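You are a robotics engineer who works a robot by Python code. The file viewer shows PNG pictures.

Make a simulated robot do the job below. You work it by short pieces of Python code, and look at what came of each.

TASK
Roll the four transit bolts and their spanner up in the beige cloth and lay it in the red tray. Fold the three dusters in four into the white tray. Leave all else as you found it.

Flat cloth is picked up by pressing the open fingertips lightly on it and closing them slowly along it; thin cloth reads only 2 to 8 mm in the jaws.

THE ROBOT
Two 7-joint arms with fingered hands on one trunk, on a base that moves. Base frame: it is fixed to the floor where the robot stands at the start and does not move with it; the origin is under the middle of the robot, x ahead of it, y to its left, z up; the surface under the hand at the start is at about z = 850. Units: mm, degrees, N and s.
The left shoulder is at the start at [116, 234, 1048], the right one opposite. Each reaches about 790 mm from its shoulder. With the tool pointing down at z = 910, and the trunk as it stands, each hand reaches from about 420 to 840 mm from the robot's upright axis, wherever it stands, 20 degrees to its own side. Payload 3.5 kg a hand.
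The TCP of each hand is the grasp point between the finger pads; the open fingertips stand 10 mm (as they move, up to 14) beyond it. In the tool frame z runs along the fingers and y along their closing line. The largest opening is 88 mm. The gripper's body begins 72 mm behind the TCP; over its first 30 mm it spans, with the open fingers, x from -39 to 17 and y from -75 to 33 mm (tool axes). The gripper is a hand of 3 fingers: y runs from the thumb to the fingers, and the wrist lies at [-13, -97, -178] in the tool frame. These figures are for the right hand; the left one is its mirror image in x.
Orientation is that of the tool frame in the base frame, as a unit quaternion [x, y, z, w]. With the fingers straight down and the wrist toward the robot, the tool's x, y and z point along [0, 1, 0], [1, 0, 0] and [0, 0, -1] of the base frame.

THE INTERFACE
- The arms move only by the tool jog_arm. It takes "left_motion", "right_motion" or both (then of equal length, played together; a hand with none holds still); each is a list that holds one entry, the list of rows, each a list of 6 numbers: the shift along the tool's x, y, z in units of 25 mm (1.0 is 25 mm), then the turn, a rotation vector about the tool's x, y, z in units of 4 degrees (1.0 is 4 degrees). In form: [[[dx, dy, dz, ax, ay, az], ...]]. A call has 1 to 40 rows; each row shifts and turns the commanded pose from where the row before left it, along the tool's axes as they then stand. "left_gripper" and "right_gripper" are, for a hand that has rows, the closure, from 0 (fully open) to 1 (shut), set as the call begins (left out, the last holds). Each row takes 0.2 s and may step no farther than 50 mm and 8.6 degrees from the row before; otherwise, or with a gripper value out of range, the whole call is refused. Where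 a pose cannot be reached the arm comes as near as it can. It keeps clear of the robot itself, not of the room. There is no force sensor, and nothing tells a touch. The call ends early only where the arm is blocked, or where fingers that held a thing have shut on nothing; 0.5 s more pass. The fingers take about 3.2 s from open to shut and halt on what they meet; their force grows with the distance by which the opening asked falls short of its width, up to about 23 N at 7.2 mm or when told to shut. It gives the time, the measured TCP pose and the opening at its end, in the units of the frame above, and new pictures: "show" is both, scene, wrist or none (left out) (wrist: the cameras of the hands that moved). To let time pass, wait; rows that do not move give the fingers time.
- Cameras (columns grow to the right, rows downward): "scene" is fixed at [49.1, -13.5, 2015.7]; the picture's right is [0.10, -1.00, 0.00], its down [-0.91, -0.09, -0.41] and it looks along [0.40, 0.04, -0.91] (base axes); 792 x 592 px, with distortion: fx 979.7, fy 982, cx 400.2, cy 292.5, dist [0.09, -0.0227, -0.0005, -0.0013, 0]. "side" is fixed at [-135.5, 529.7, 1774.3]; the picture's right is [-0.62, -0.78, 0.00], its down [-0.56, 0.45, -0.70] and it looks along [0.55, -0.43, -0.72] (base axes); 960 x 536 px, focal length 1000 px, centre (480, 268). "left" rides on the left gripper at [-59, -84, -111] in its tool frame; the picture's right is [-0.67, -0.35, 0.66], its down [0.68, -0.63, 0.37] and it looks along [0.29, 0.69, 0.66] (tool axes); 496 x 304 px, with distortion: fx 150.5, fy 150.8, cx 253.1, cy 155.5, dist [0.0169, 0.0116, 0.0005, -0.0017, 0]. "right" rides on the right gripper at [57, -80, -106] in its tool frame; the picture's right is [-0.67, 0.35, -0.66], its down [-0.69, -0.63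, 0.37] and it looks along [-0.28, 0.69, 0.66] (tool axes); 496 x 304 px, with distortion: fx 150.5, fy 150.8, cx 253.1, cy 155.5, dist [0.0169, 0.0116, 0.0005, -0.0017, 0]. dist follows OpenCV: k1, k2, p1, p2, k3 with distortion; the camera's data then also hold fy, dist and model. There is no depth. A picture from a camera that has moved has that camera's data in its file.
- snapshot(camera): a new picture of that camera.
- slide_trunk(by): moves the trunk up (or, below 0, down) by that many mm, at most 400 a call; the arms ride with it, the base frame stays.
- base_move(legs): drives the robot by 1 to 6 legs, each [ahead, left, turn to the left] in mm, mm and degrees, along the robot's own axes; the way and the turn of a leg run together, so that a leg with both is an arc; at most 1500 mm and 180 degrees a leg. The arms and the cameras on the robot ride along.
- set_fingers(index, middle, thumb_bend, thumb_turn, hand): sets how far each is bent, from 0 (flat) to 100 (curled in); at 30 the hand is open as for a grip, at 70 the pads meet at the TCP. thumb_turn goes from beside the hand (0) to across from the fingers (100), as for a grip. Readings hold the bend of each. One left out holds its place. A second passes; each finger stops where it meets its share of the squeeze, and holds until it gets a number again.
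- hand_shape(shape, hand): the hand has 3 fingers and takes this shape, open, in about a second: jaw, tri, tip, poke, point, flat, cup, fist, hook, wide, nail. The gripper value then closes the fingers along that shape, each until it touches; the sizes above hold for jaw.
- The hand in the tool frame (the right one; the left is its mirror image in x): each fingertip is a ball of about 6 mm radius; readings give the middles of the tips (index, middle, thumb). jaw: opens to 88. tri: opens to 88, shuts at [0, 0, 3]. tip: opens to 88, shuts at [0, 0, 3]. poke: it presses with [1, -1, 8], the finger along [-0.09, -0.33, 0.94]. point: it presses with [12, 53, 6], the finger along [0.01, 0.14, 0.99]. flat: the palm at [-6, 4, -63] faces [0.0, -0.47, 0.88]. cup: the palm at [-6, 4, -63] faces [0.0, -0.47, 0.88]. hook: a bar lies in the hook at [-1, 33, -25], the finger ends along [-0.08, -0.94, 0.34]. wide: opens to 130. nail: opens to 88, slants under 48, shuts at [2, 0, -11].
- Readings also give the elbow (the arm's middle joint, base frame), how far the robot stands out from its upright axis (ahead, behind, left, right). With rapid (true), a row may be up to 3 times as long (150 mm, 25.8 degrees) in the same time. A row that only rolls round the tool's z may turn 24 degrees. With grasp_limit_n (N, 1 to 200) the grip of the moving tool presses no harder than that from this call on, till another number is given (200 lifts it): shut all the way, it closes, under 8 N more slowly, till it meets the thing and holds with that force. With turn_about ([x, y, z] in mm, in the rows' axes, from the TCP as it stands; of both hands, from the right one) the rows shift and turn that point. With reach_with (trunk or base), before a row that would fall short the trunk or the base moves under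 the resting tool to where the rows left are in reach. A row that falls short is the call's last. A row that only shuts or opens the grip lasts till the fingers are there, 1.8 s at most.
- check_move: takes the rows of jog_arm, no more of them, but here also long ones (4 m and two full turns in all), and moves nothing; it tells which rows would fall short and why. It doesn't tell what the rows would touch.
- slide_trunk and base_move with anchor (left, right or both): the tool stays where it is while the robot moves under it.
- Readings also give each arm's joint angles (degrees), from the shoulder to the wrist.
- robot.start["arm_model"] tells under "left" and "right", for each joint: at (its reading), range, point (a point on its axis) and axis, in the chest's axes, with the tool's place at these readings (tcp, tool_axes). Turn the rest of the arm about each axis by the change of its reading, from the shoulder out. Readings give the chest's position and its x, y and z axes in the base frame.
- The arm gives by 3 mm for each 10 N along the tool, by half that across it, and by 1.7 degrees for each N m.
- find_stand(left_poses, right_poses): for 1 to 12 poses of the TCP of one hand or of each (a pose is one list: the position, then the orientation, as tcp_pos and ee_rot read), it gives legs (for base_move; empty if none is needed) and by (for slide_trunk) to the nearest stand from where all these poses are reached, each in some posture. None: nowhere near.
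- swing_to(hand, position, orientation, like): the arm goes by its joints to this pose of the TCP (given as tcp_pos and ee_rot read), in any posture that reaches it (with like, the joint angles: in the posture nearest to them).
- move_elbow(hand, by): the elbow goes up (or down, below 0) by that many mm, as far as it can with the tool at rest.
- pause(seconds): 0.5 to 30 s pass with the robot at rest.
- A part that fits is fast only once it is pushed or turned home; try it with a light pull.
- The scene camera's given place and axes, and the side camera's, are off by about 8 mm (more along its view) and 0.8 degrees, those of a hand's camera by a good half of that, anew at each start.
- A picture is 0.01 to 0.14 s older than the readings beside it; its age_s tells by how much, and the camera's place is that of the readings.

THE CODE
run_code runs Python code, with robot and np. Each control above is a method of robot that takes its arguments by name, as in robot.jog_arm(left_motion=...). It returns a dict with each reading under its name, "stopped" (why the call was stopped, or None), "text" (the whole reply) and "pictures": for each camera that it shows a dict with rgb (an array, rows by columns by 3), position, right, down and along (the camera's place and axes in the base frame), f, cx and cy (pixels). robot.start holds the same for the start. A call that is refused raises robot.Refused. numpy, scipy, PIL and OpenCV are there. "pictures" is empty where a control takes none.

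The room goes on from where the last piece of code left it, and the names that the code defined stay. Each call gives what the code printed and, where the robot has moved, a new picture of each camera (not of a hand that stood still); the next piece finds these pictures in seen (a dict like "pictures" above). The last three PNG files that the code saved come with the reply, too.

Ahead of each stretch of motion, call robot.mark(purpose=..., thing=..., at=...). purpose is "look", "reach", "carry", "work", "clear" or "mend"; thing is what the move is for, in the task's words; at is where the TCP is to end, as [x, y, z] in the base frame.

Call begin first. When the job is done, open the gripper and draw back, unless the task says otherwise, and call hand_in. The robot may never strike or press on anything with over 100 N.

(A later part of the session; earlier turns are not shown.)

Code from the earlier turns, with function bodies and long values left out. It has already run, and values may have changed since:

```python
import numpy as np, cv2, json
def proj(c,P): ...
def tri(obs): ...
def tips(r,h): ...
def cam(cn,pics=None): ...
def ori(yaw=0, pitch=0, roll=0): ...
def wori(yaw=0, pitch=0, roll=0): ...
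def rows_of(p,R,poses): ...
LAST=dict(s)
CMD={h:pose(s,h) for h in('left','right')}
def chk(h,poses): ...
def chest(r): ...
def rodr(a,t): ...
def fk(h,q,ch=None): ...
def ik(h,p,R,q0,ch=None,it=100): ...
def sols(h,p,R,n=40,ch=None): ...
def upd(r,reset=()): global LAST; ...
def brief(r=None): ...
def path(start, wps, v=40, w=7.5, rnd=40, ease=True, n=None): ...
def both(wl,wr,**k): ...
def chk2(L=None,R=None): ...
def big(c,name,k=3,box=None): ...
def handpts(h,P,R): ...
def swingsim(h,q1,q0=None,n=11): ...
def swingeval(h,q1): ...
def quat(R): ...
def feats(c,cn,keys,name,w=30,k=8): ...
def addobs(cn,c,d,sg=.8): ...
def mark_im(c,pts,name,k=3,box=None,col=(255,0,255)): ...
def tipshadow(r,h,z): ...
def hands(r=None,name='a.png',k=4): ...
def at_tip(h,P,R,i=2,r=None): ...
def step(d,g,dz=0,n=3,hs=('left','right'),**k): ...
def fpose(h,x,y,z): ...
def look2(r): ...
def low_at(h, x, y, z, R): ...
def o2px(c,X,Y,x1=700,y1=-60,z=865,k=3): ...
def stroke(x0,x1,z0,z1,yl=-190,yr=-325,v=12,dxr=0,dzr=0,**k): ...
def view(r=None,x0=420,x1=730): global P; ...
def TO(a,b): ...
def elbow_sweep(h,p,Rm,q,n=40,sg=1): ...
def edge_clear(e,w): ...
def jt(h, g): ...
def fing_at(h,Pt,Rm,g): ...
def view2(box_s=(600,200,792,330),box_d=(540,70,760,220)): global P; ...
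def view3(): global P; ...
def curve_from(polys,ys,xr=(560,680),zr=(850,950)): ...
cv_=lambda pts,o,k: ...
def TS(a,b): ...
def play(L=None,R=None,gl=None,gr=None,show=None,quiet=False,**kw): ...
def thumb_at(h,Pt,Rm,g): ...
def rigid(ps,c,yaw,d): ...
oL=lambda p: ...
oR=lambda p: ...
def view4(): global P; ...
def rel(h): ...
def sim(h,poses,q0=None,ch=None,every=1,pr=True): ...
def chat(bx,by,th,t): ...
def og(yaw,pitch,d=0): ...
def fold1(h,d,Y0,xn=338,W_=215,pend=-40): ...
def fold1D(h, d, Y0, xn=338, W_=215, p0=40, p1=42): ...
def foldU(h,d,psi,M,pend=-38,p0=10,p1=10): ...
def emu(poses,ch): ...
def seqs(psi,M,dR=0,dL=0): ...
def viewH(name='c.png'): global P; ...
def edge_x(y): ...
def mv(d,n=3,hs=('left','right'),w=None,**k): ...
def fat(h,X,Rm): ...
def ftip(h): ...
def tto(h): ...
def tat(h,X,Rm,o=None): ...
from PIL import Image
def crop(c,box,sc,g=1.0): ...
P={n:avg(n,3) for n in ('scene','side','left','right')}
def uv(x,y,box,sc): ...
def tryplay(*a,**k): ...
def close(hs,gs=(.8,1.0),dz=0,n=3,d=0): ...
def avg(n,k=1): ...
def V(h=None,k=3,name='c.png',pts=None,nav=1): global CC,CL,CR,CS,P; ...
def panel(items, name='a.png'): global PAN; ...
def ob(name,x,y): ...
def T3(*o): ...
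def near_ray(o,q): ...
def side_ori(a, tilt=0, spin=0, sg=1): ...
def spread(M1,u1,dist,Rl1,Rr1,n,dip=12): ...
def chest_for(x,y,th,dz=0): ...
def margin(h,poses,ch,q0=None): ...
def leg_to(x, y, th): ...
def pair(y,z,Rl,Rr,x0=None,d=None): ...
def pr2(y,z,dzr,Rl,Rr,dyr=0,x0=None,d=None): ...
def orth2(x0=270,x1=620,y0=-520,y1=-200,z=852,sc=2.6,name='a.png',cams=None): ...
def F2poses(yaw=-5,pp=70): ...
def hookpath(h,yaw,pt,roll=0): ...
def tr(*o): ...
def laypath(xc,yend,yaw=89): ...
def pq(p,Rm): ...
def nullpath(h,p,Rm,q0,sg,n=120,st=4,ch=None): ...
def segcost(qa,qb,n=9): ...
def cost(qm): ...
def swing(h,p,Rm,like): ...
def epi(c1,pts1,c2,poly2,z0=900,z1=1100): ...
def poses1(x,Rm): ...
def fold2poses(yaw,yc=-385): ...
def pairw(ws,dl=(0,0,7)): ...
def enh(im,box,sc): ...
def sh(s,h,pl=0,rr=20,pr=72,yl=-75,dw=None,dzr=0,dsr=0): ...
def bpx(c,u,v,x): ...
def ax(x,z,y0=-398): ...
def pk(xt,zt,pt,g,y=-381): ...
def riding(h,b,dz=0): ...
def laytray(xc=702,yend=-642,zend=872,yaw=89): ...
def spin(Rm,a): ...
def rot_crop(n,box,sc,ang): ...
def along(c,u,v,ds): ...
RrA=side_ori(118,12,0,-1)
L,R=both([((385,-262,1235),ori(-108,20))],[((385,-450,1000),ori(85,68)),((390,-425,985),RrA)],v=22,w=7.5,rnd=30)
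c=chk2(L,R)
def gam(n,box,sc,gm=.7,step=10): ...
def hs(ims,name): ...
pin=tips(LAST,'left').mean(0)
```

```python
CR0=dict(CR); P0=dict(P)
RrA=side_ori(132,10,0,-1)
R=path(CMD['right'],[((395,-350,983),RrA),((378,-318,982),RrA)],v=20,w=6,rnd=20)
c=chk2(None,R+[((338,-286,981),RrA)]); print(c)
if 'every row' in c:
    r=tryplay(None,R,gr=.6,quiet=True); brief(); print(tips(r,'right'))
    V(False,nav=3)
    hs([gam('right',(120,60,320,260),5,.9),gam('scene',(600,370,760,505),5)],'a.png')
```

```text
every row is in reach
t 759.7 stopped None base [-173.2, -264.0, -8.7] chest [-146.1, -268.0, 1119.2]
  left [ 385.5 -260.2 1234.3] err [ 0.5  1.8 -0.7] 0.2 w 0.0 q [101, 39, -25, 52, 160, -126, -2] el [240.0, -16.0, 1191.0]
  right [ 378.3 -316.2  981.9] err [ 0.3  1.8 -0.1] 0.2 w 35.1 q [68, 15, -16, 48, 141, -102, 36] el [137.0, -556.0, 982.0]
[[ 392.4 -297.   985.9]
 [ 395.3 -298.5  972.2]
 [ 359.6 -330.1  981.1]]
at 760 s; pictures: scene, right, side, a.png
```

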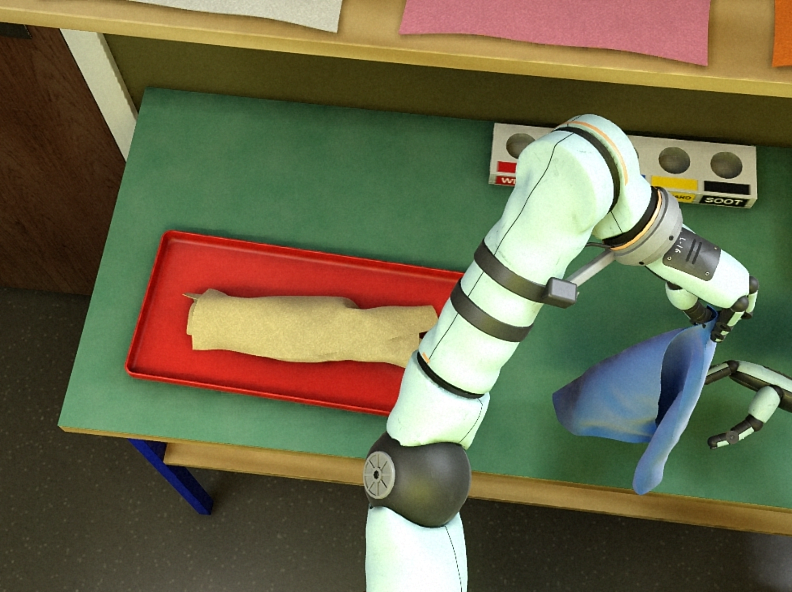

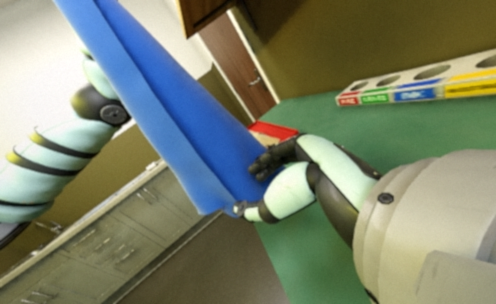

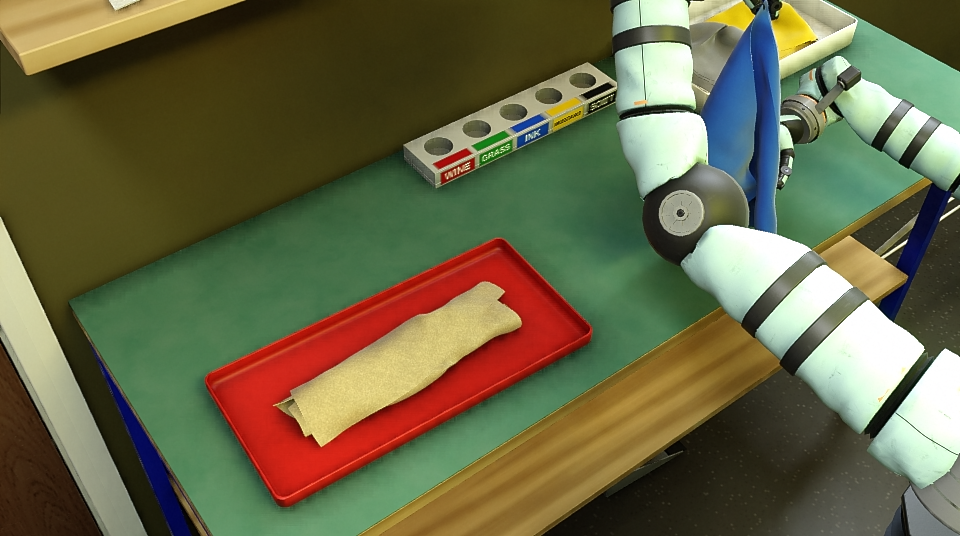

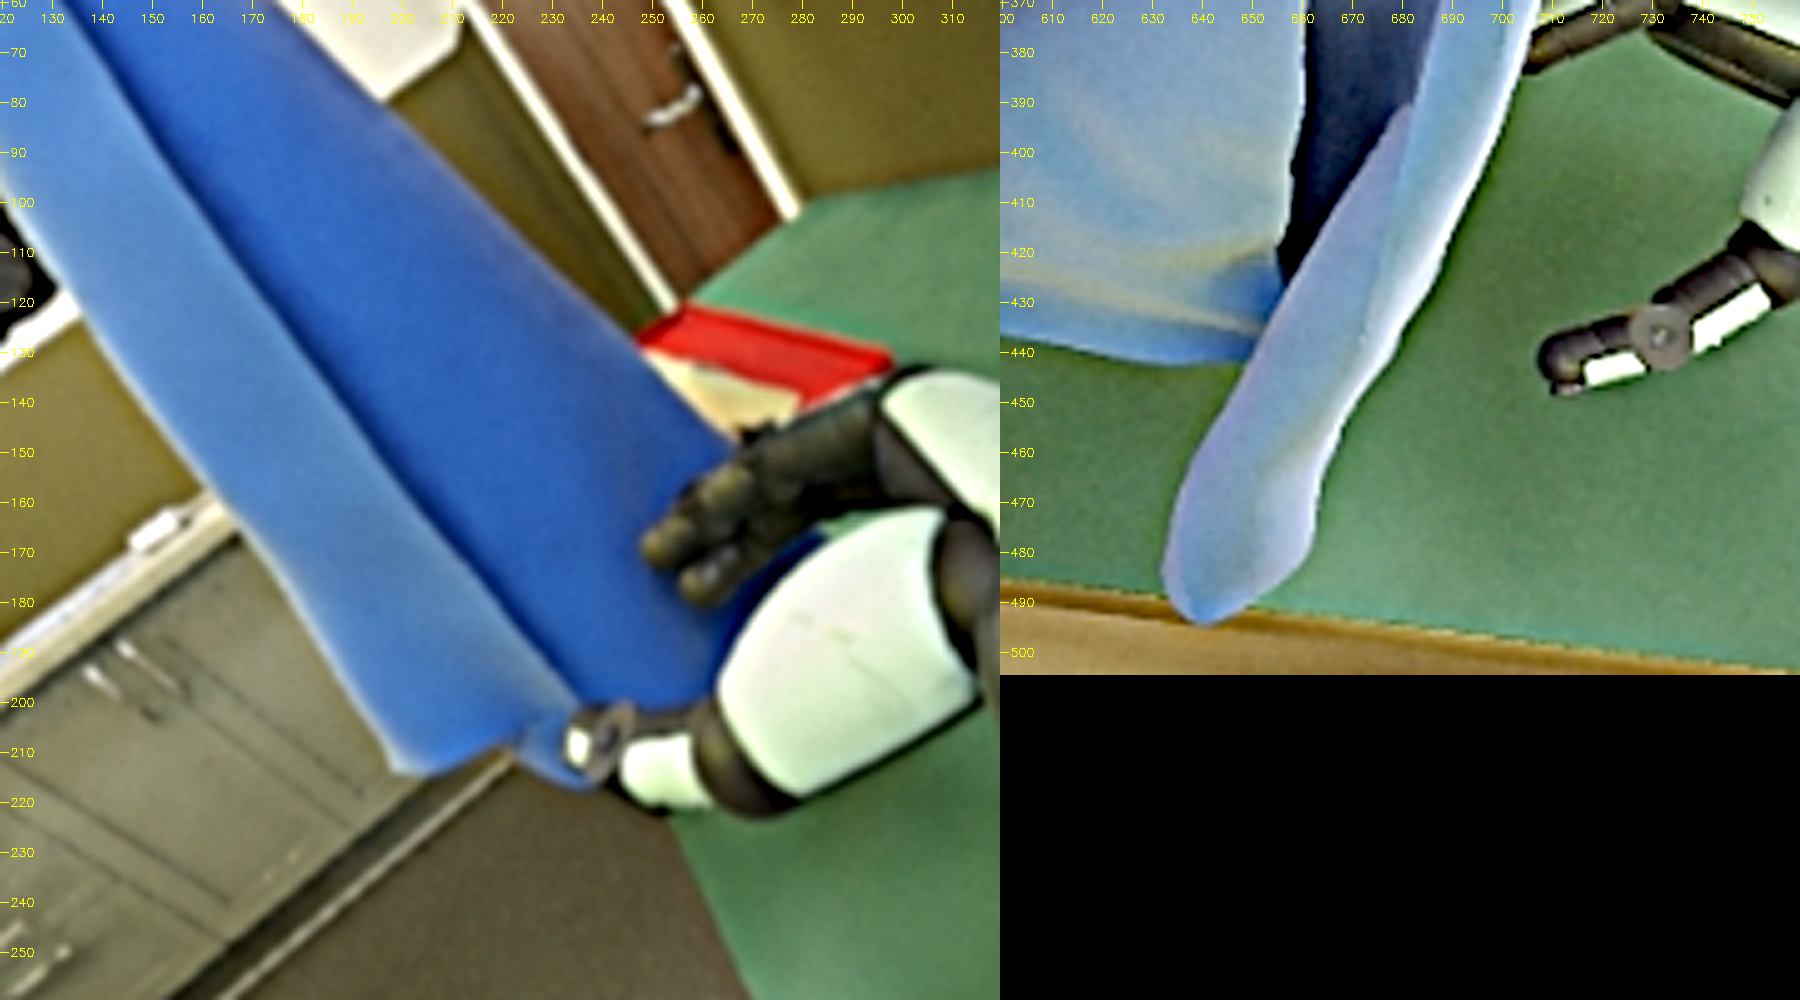

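```python
for uv in[(236,201),(237,202)]:
    p,e=tri([(CR0,203,189),(CR,*uv)]); print(p.round(1),np.round(e,1),'scene',proj(CC,p).round())
p,e=tri([(CR0,175,206),(CR,199,214)]); print(p.round(1),np.round(e,1))
along(CR,236,201,range(160,220,10))
print(proj(CR,[(351,-291,967),(338,-286,980)]))
```

```text
[ 352.1 -296.8  969.5] [0.8 0.8] scene [[679. 448.]]
[ 352.8 -302.2  971.4] [1.3 1.3] scene [[685. 447.]]
[ 297.2 -256.   966.6] [0.1 0.1]
   160 [ 357. -319.  983.] from pin 257 scene [703. 442.] left [346. 223.] side [774. 186.]
   170 [ 355. -311.  978.] from pin 260 scene [694. 444.] left [352. 226.] side [770. 193.]
   180 [ 354. -302.  972.] from pin 264 scene [685. 446.] left [358. 230.] side [765. 200.]
   190 [ 352. -294.  967.] from pin 268 scene [676. 448.] left [364. 233.] side [761. 206.]
   200 [ 351. -286.  962.] from pin 273 scene [667. 450.] left [371. 237.] side [757. 213.]
   210 [ 349. -277.  957.] from pin 277 scene [658. 452.] left [378. 241.] side [752. 220.]
[[234.8 200.5]
 [218.9 199. ]]
at 760 s; pictures: none, as the robot has not moved
```

```python
R=path(CMD['right'],[((358,-298,984),RrA),((339,-289,984),RrA)],v=12,w=6,rnd=10)
r=tryplay(None,R,quiet=True); brief(); print(tips(r,'right'))
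V(False,nav=2)
hs([gam('right',(150,90,320,250),5,.9),gam('scene',(600,370,760,505),5)],'a.png')
```

```text
t 761.2 stopped None base [-173.2, -264.0, -8.7] chest [-146.5, -268.1, 1119.2]
  left [ 385.2 -260.2 1234.5] err [ 0.2  1.8 -0.5] 0.2 w 0.0 q [101, 39, -25, 52, 160, -126, -2] el [240.0, -16.0, 1191.0]
  right [ 339.2 -286.9  984.8] err [0.2 2.1 0.8] 0.3 w 35.1 q [60, 15, -18, 66, 135, -94, 42] el [112.0, -564.0, 945.0]
[[ 353.3 -267.7  988.8]
 [ 356.2 -269.2  975. ]
 [ 320.5 -300.7  984. ]]
at 762 s; pictures: scene, right, side, a.png
```

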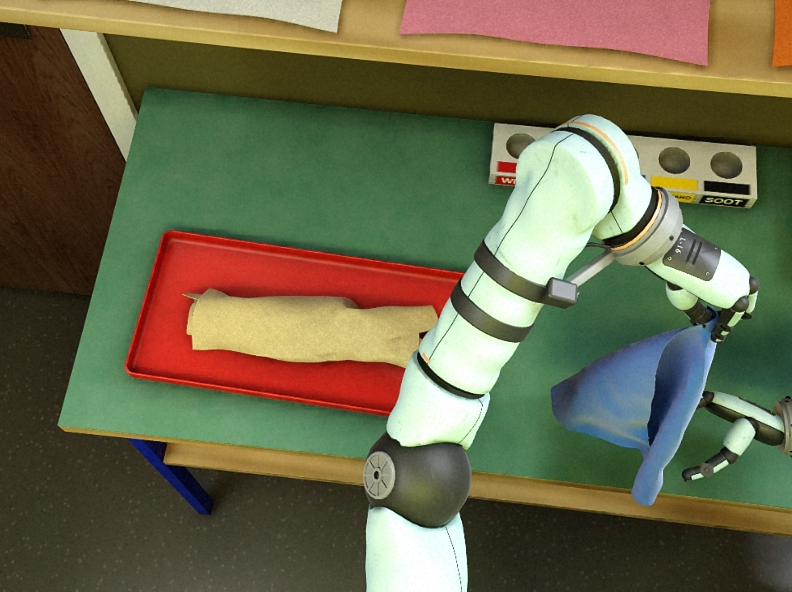

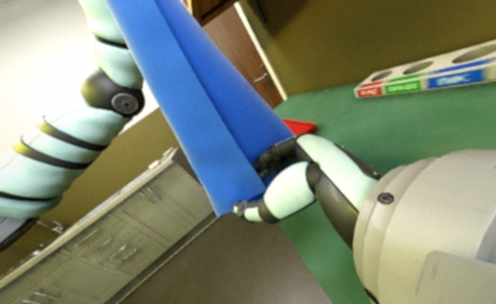

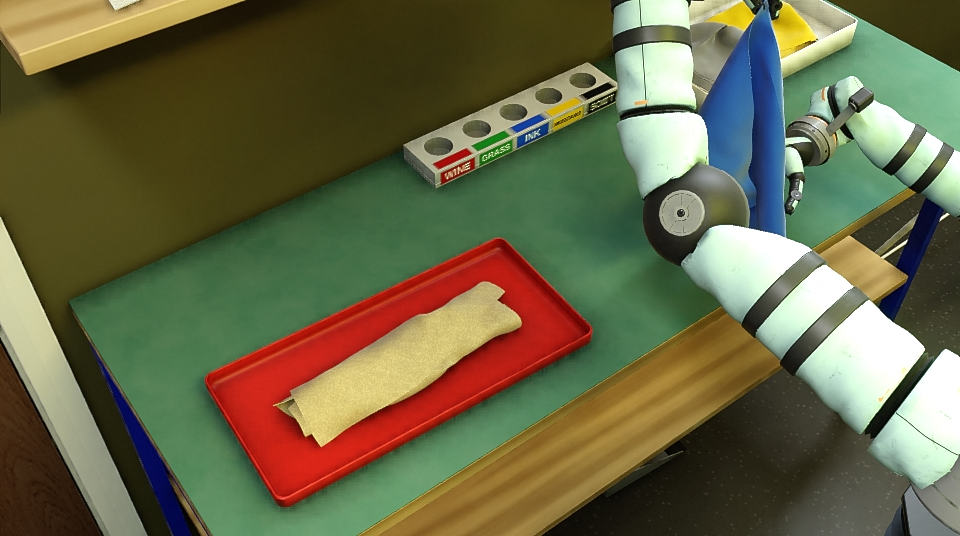

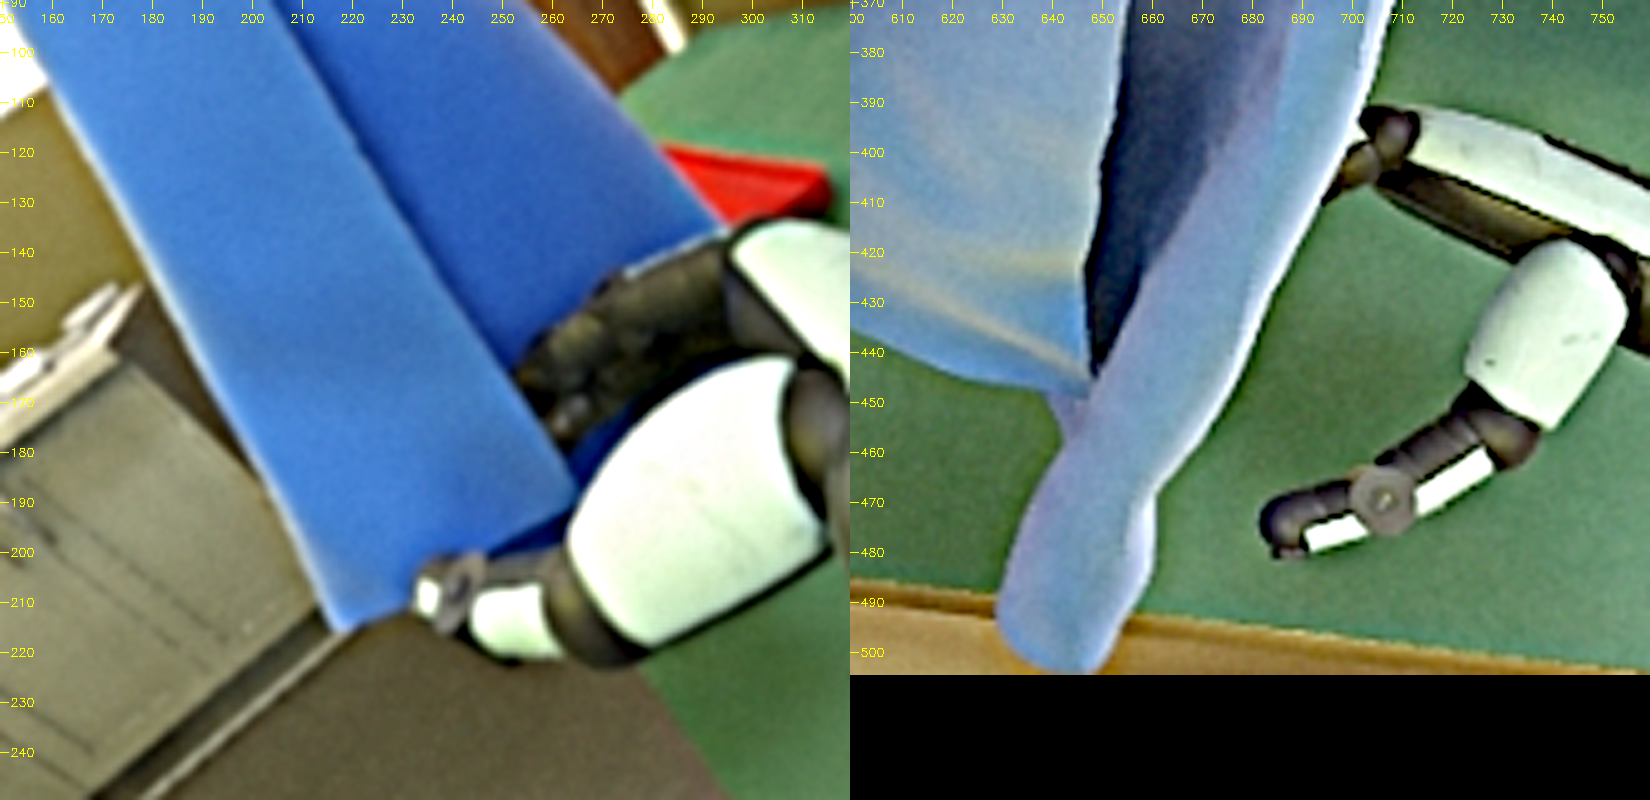

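```python
R=[(CMD['right'][0]+np.array([-1,1,0.5])*min(1,(i+1)/4),RrA) for i in range(8)]
r=tryplay(None,R,gr=1.0,quiet=True); brief(); print(tips(r,'right'))
V(False,nav=2)
hs([gam('right',(150,90,320,250),5,.9),gam('scene',(600,370,760,505),5)],'a.png')
```

```text
t 765.5 stopped None base [-173.2, -264.0, -8.7] chest [-146.4, -268.0, 1119.2]
  left [ 385.3 -260.2 1234.2] err [ 0.3  1.8 -0.8] 0.2 w 0.0 q [101, 39, -25, 52, 160, -126, -2] el [240.0, -16.0, 1191.0]
  right [ 339.  -286.3  985.2] err [1.  1.7 0.7] 0.2 w 0.0 q [60, 14, -18, 66, 135, -93, 42] el [112.0, -563.0, 945.0]
[[ 336.9 -282.1  990.1]
 [ 334.9 -290.8  976.2]
 [ 334.4 -287.5  985.1]]
at 765 s; pictures: scene, right, side, a.png
```

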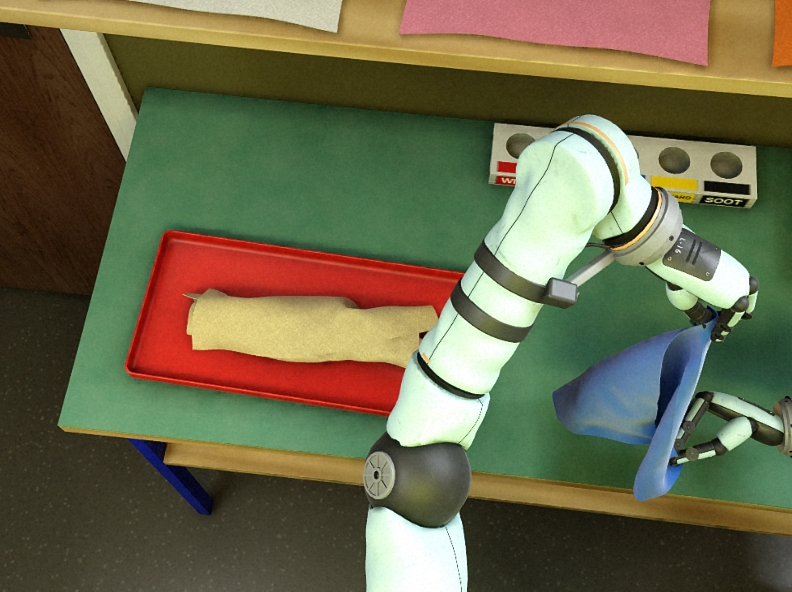

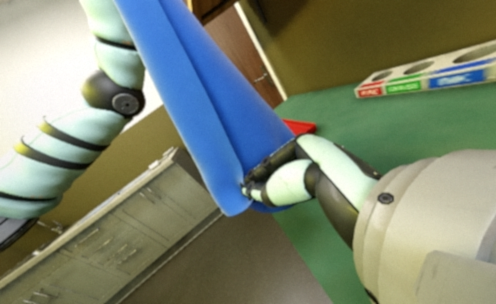

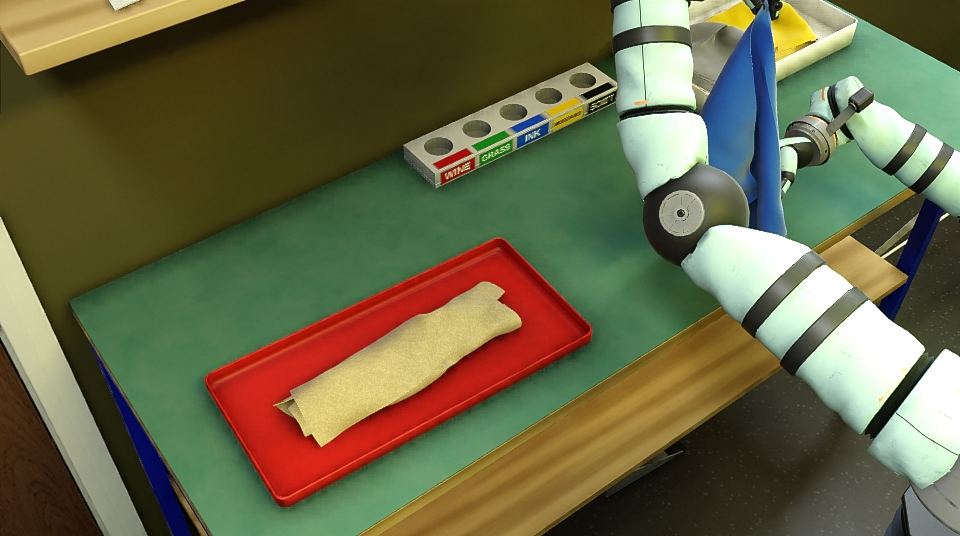

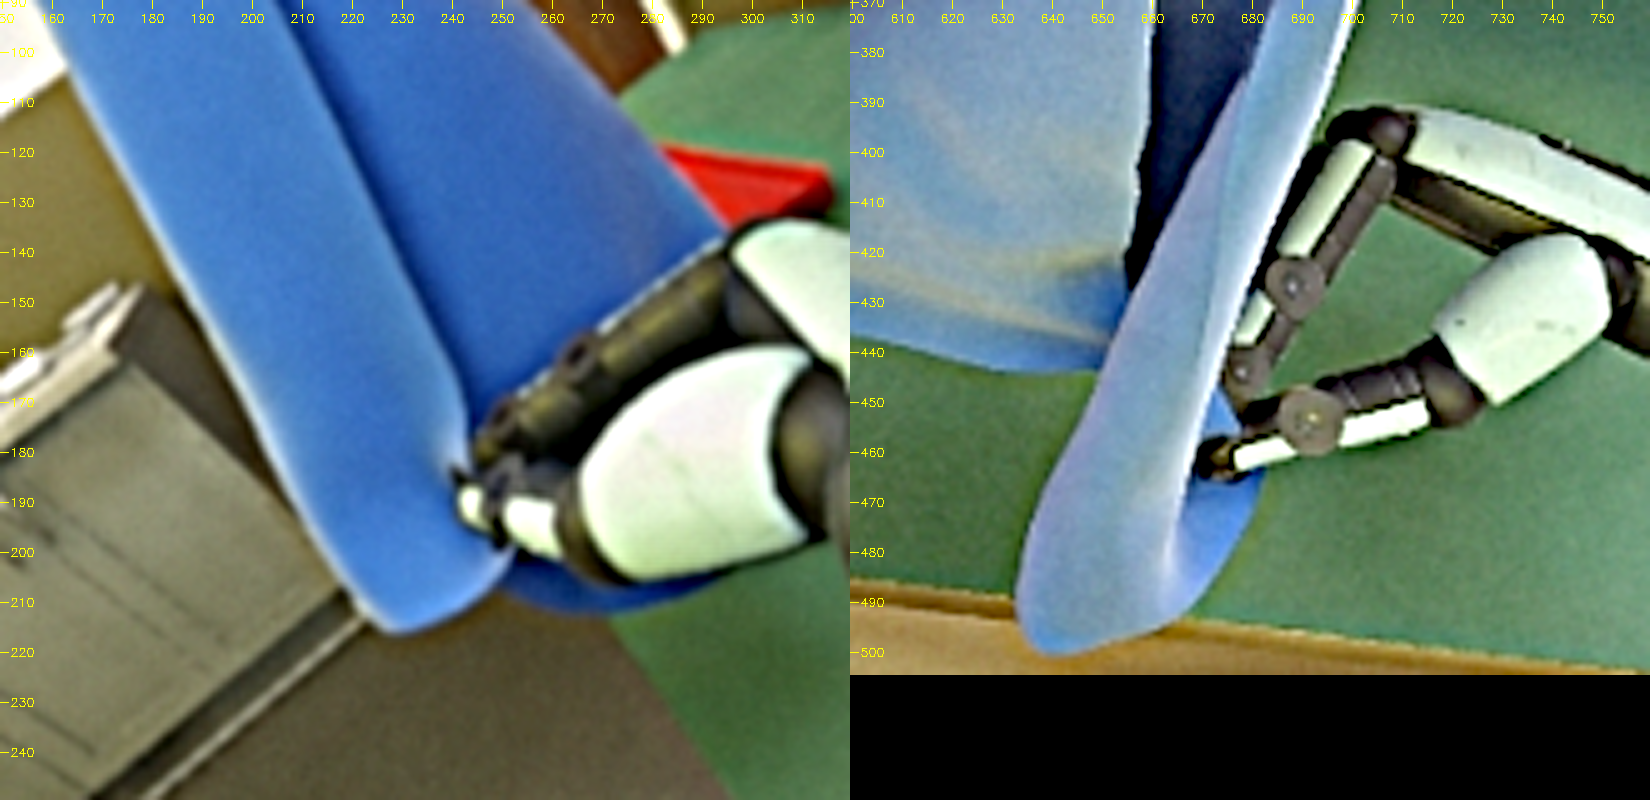

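```python
V(False,nav=6)
print(LAST['right_bend'],LAST['right_gripper_width']); print(np.round(LAST['right_fingertips'],1))
print(proj(CR,tips(LAST,'right')).round(1),proj(CC,tips(LAST,'right')).round(1))
hs([gam('right',(215,150,290,225),11,.8,5),gam('scene',(645,425,715,505),11,.8,5)],'a.png')
```

```text
[71.0, 74.0, 71.0, 100.0] 0.0
[[ 5.6  1.2  3.6]
 [-9.  -6.   1. ]
 [ 0.3 -4.2  2.2]]
[[246.5 183.4]
 [255.1 196.9]
 [248.9 190.2]] [[670.8 455.8]
 [675.8 461.6]
 [674.8 459.8]]
at 765 s; pictures: a.png
```

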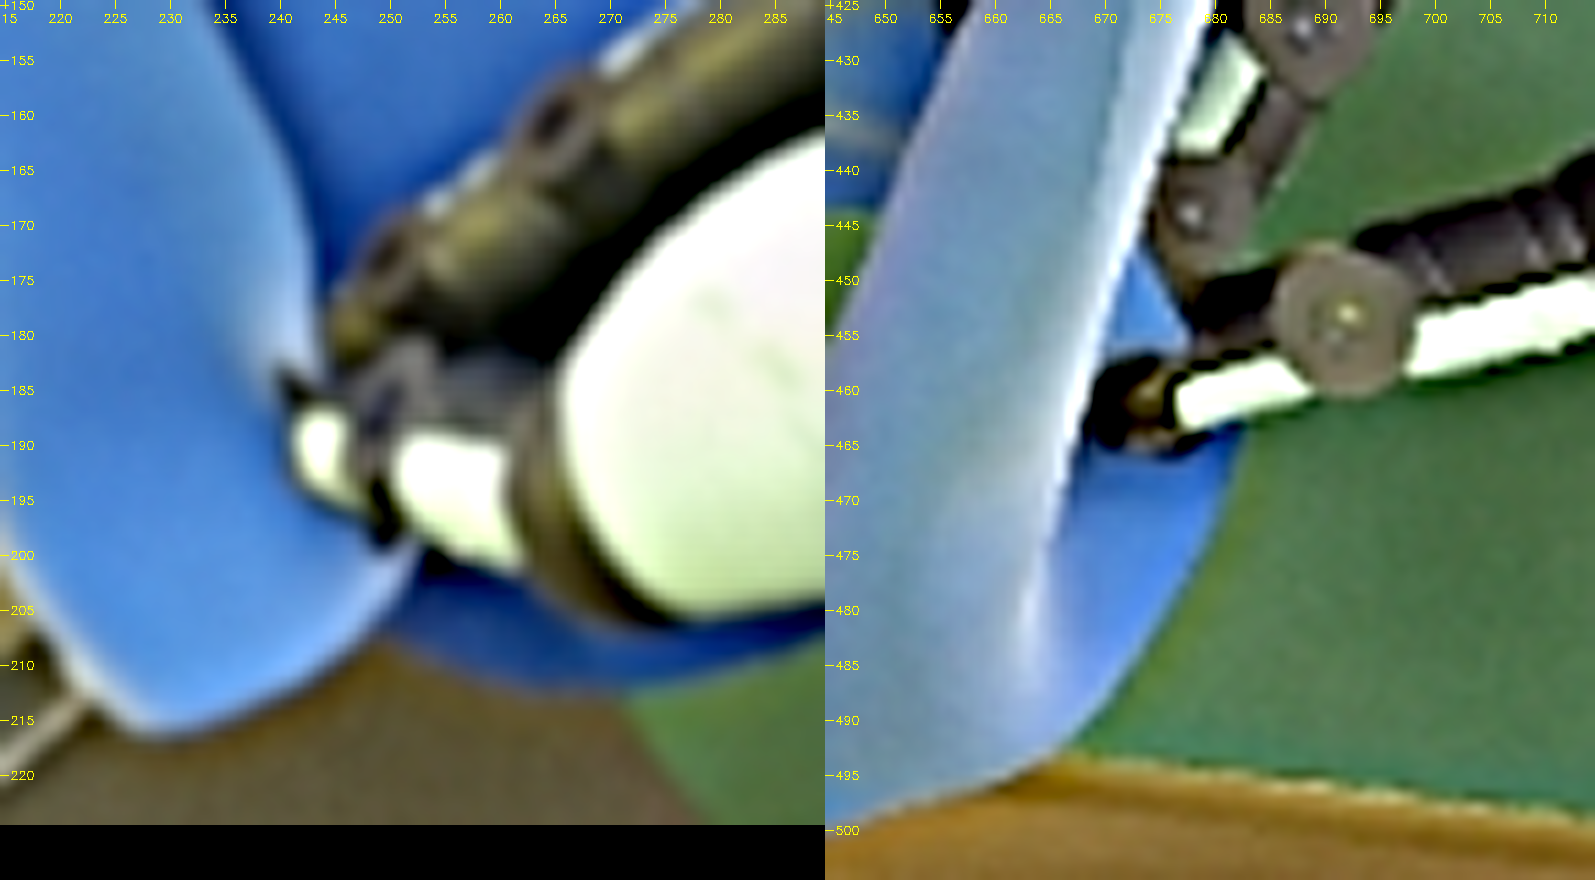

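```python
robot.mark(purpose='mend',thing='blue duster, second corner, deeper grip',at=[325,-280,984])
p0=CMD['right'][0]; yv=RrA[:,1]
R=[(p0-yv*4*min(1,(i+1)/4)+np.array([0,0,-1])*min(1,(i+1)/4),RrA) for i in range(6)]
r=tryplay(None,R,gr=.68,quiet=True); brief(); print(tips(r,'right'))
V(False,nav=1);V(False,nav=3)
print(proj(CR,tips(LAST,'right')).round(1),proj(CC,tips(LAST,'right')).round(1))
hs([gam('right',(195,140,290,230),9,.8,5),gam('scene',(620,405,730,510),8,.8,5)],'a.png')
```

```text
t 767.1 stopped None base [-173.2, -264.0, -8.7] chest [-146.4, -268.0, 1119.2]
  left [ 385.3 -260.3 1234.1] err [ 0.3  1.7 -0.9] 0.2 w 0.0 q [101, 39, -25, 52, 160, -126, -2] el [241.0, -16.0, 1191.0]
  right [ 335.7 -288.5  984.4] err [0.7 2.2 0.9] 0.2 w 32.5 q [59, 15, -18, 68, 135, -93, 42] el [109.0, -566.0, 943.0]
[[ 349.5 -269.   989. ]
 [ 351.4 -272.6  974.8]
 [ 317.9 -301.4  985.5]]
[[253.4 169. ]
 [262.3 177.4]
 [241.4 204.2]] [[657.7 443.3]
 [657.8 445.3]
 [688.9 476.4]]
at 768 s; pictures: scene, right, side, a.png
```

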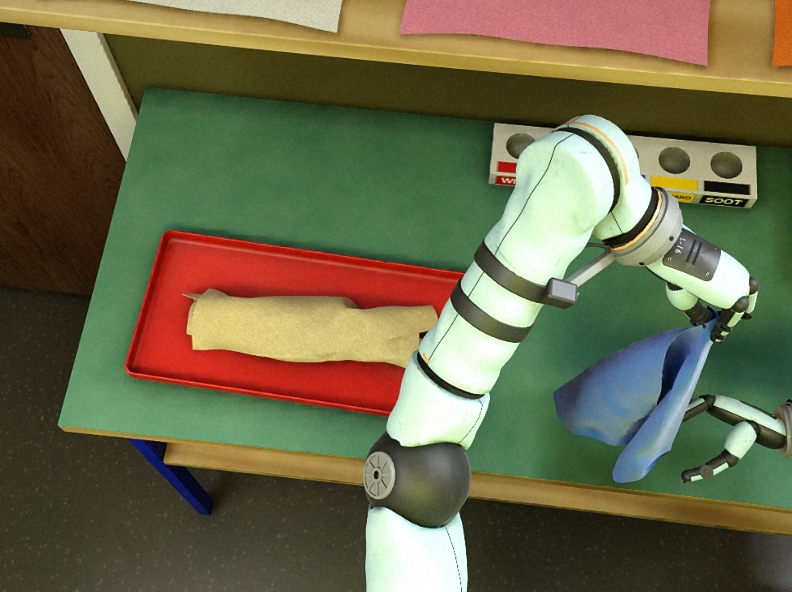

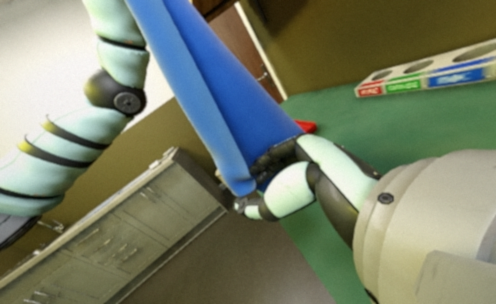

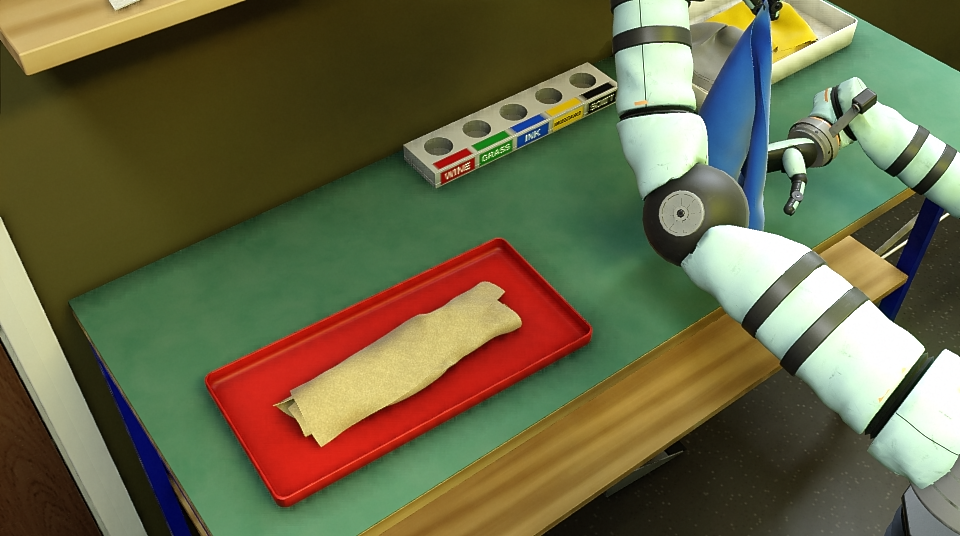

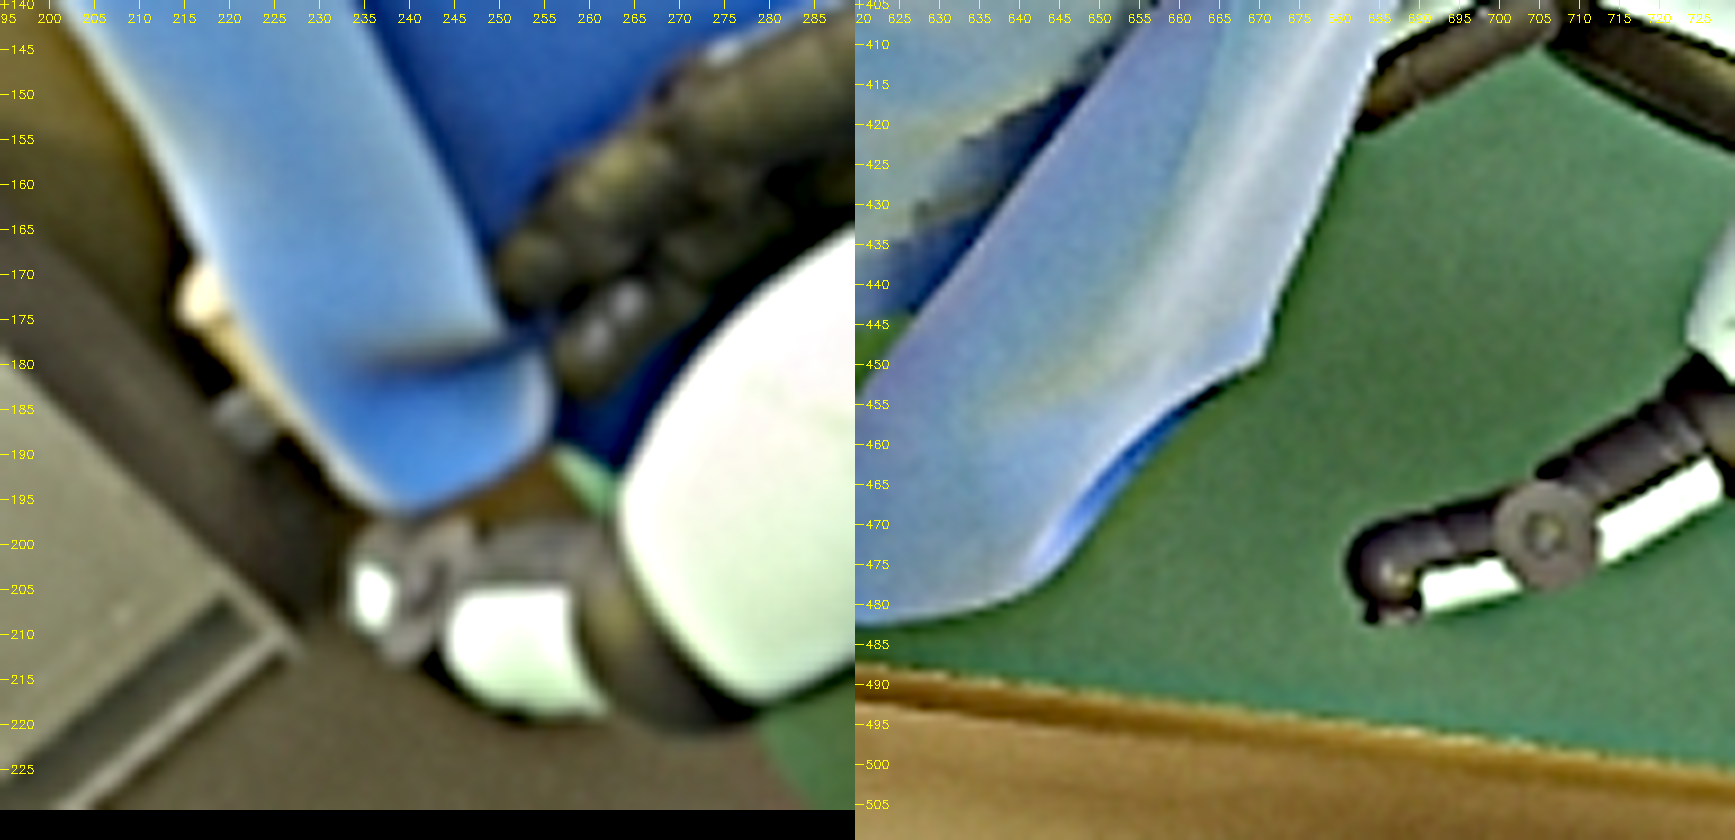

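```python
R=path(CMD['right'],[((366,-300,981),RrA)],v=12,n=4)
r=tryplay(None,R,quiet=True); brief(); print(tips(r,'right'))
V(False,nav=1);V(False,nav=1);V(False,nav=3)
hs([gam('right',(170,120,290,230),7,.8,5),gam('scene',(620,405,730,510),8,.8,5)],'a.png')
```

```text
t 769.1 stopped None base [-173.2, -264.0, -8.7] chest [-146.3, -268.0, 1119.2]
  left [ 385.1 -260.4 1234.3] err [ 0.1  1.6 -0.7] 0.2 w 0.0 q [101, 39, -25, 52, 160, -126, -2] el [240.0, -16.0, 1191.0]
  right [ 367.1 -297.7  981.8] err [1.1 2.3 0.8] 0.2 w 28.6 q [65, 14, -17, 54, 138, -98, 37] el [130.0, -554.0, 969.0]
[[ 380.5 -280.4  985.9]
 [ 380.9 -281.9  971.4]
 [ 349.3 -310.6  982.9]]
at 771 s; pictures: scene, right, side, a.png
```

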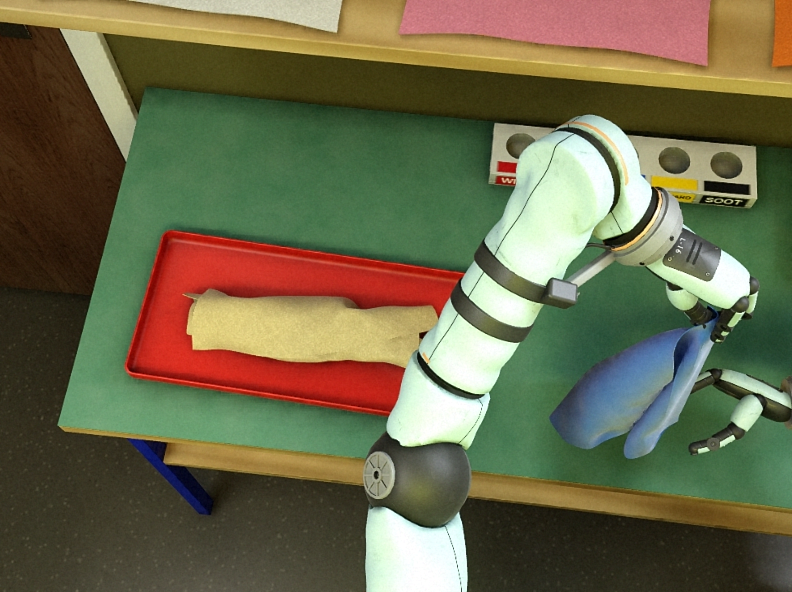

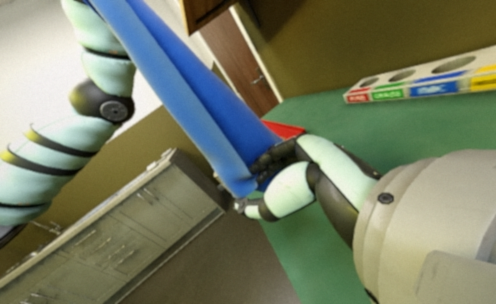

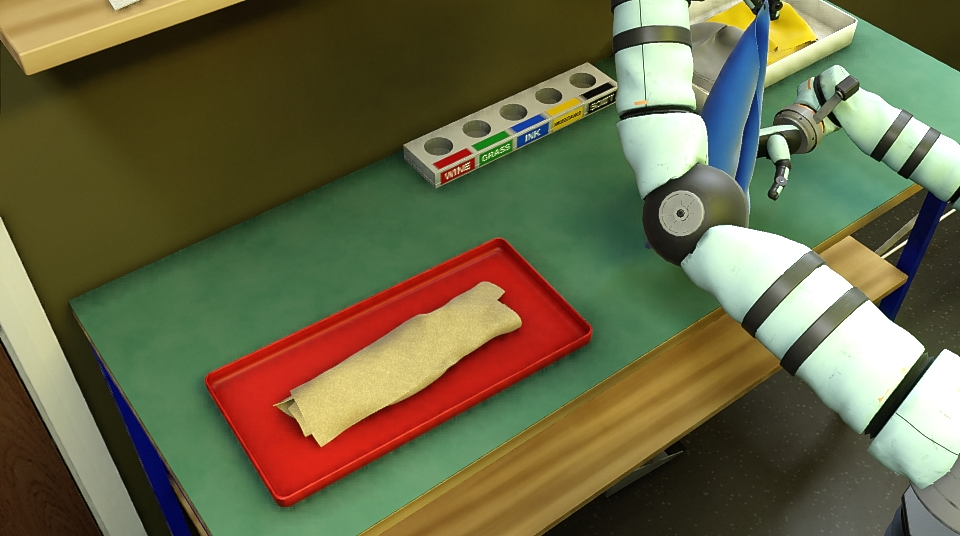

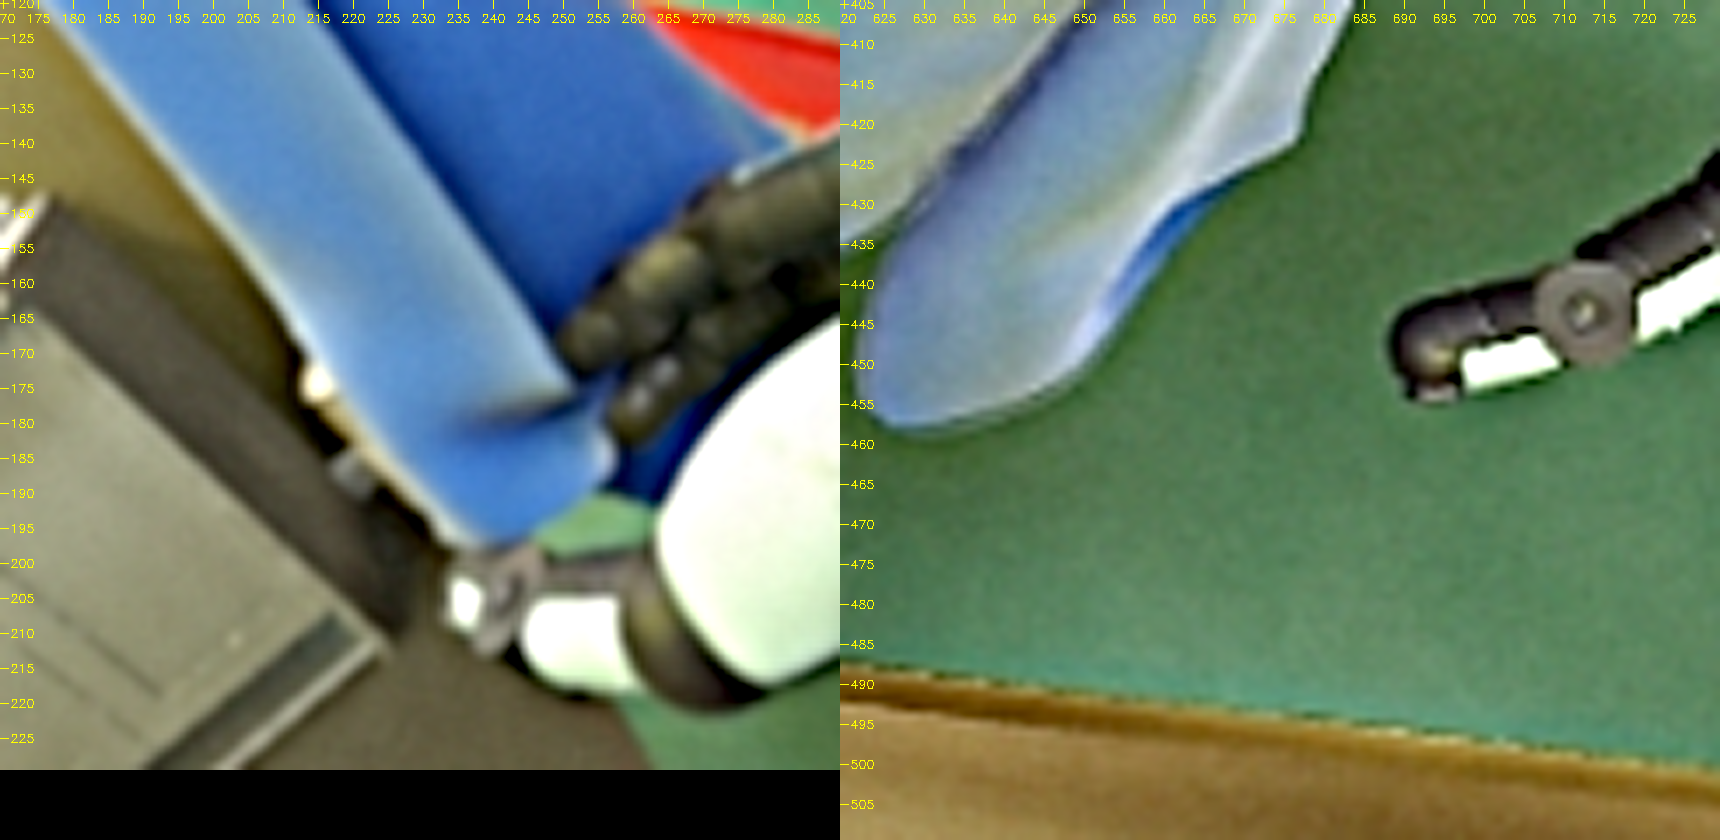

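```python
print(LAST['right_bend'])
r=upd(robot.set_fingers(middle=36,hand='right')); print(r['right_bend'],tips(r,'right'))
V(False,nav=1);V(False,nav=1);V(False,nav=3)
hs([gam('right',(170,120,290,230),7,.8,5),gam('scene',(620,405,730,510),8,.8,5)],'a.png')
```

```text
[56.0, 56.0, 56.0, 100.0]
[58.0, 36.0, 56.0, 100.0] [[ 379.4 -282.4  985.2]
 [ 398.7 -268.1  971.1]
 [ 349.5 -309.7  981.1]]
at 775 s; pictures: scene, right, side, a.png
```

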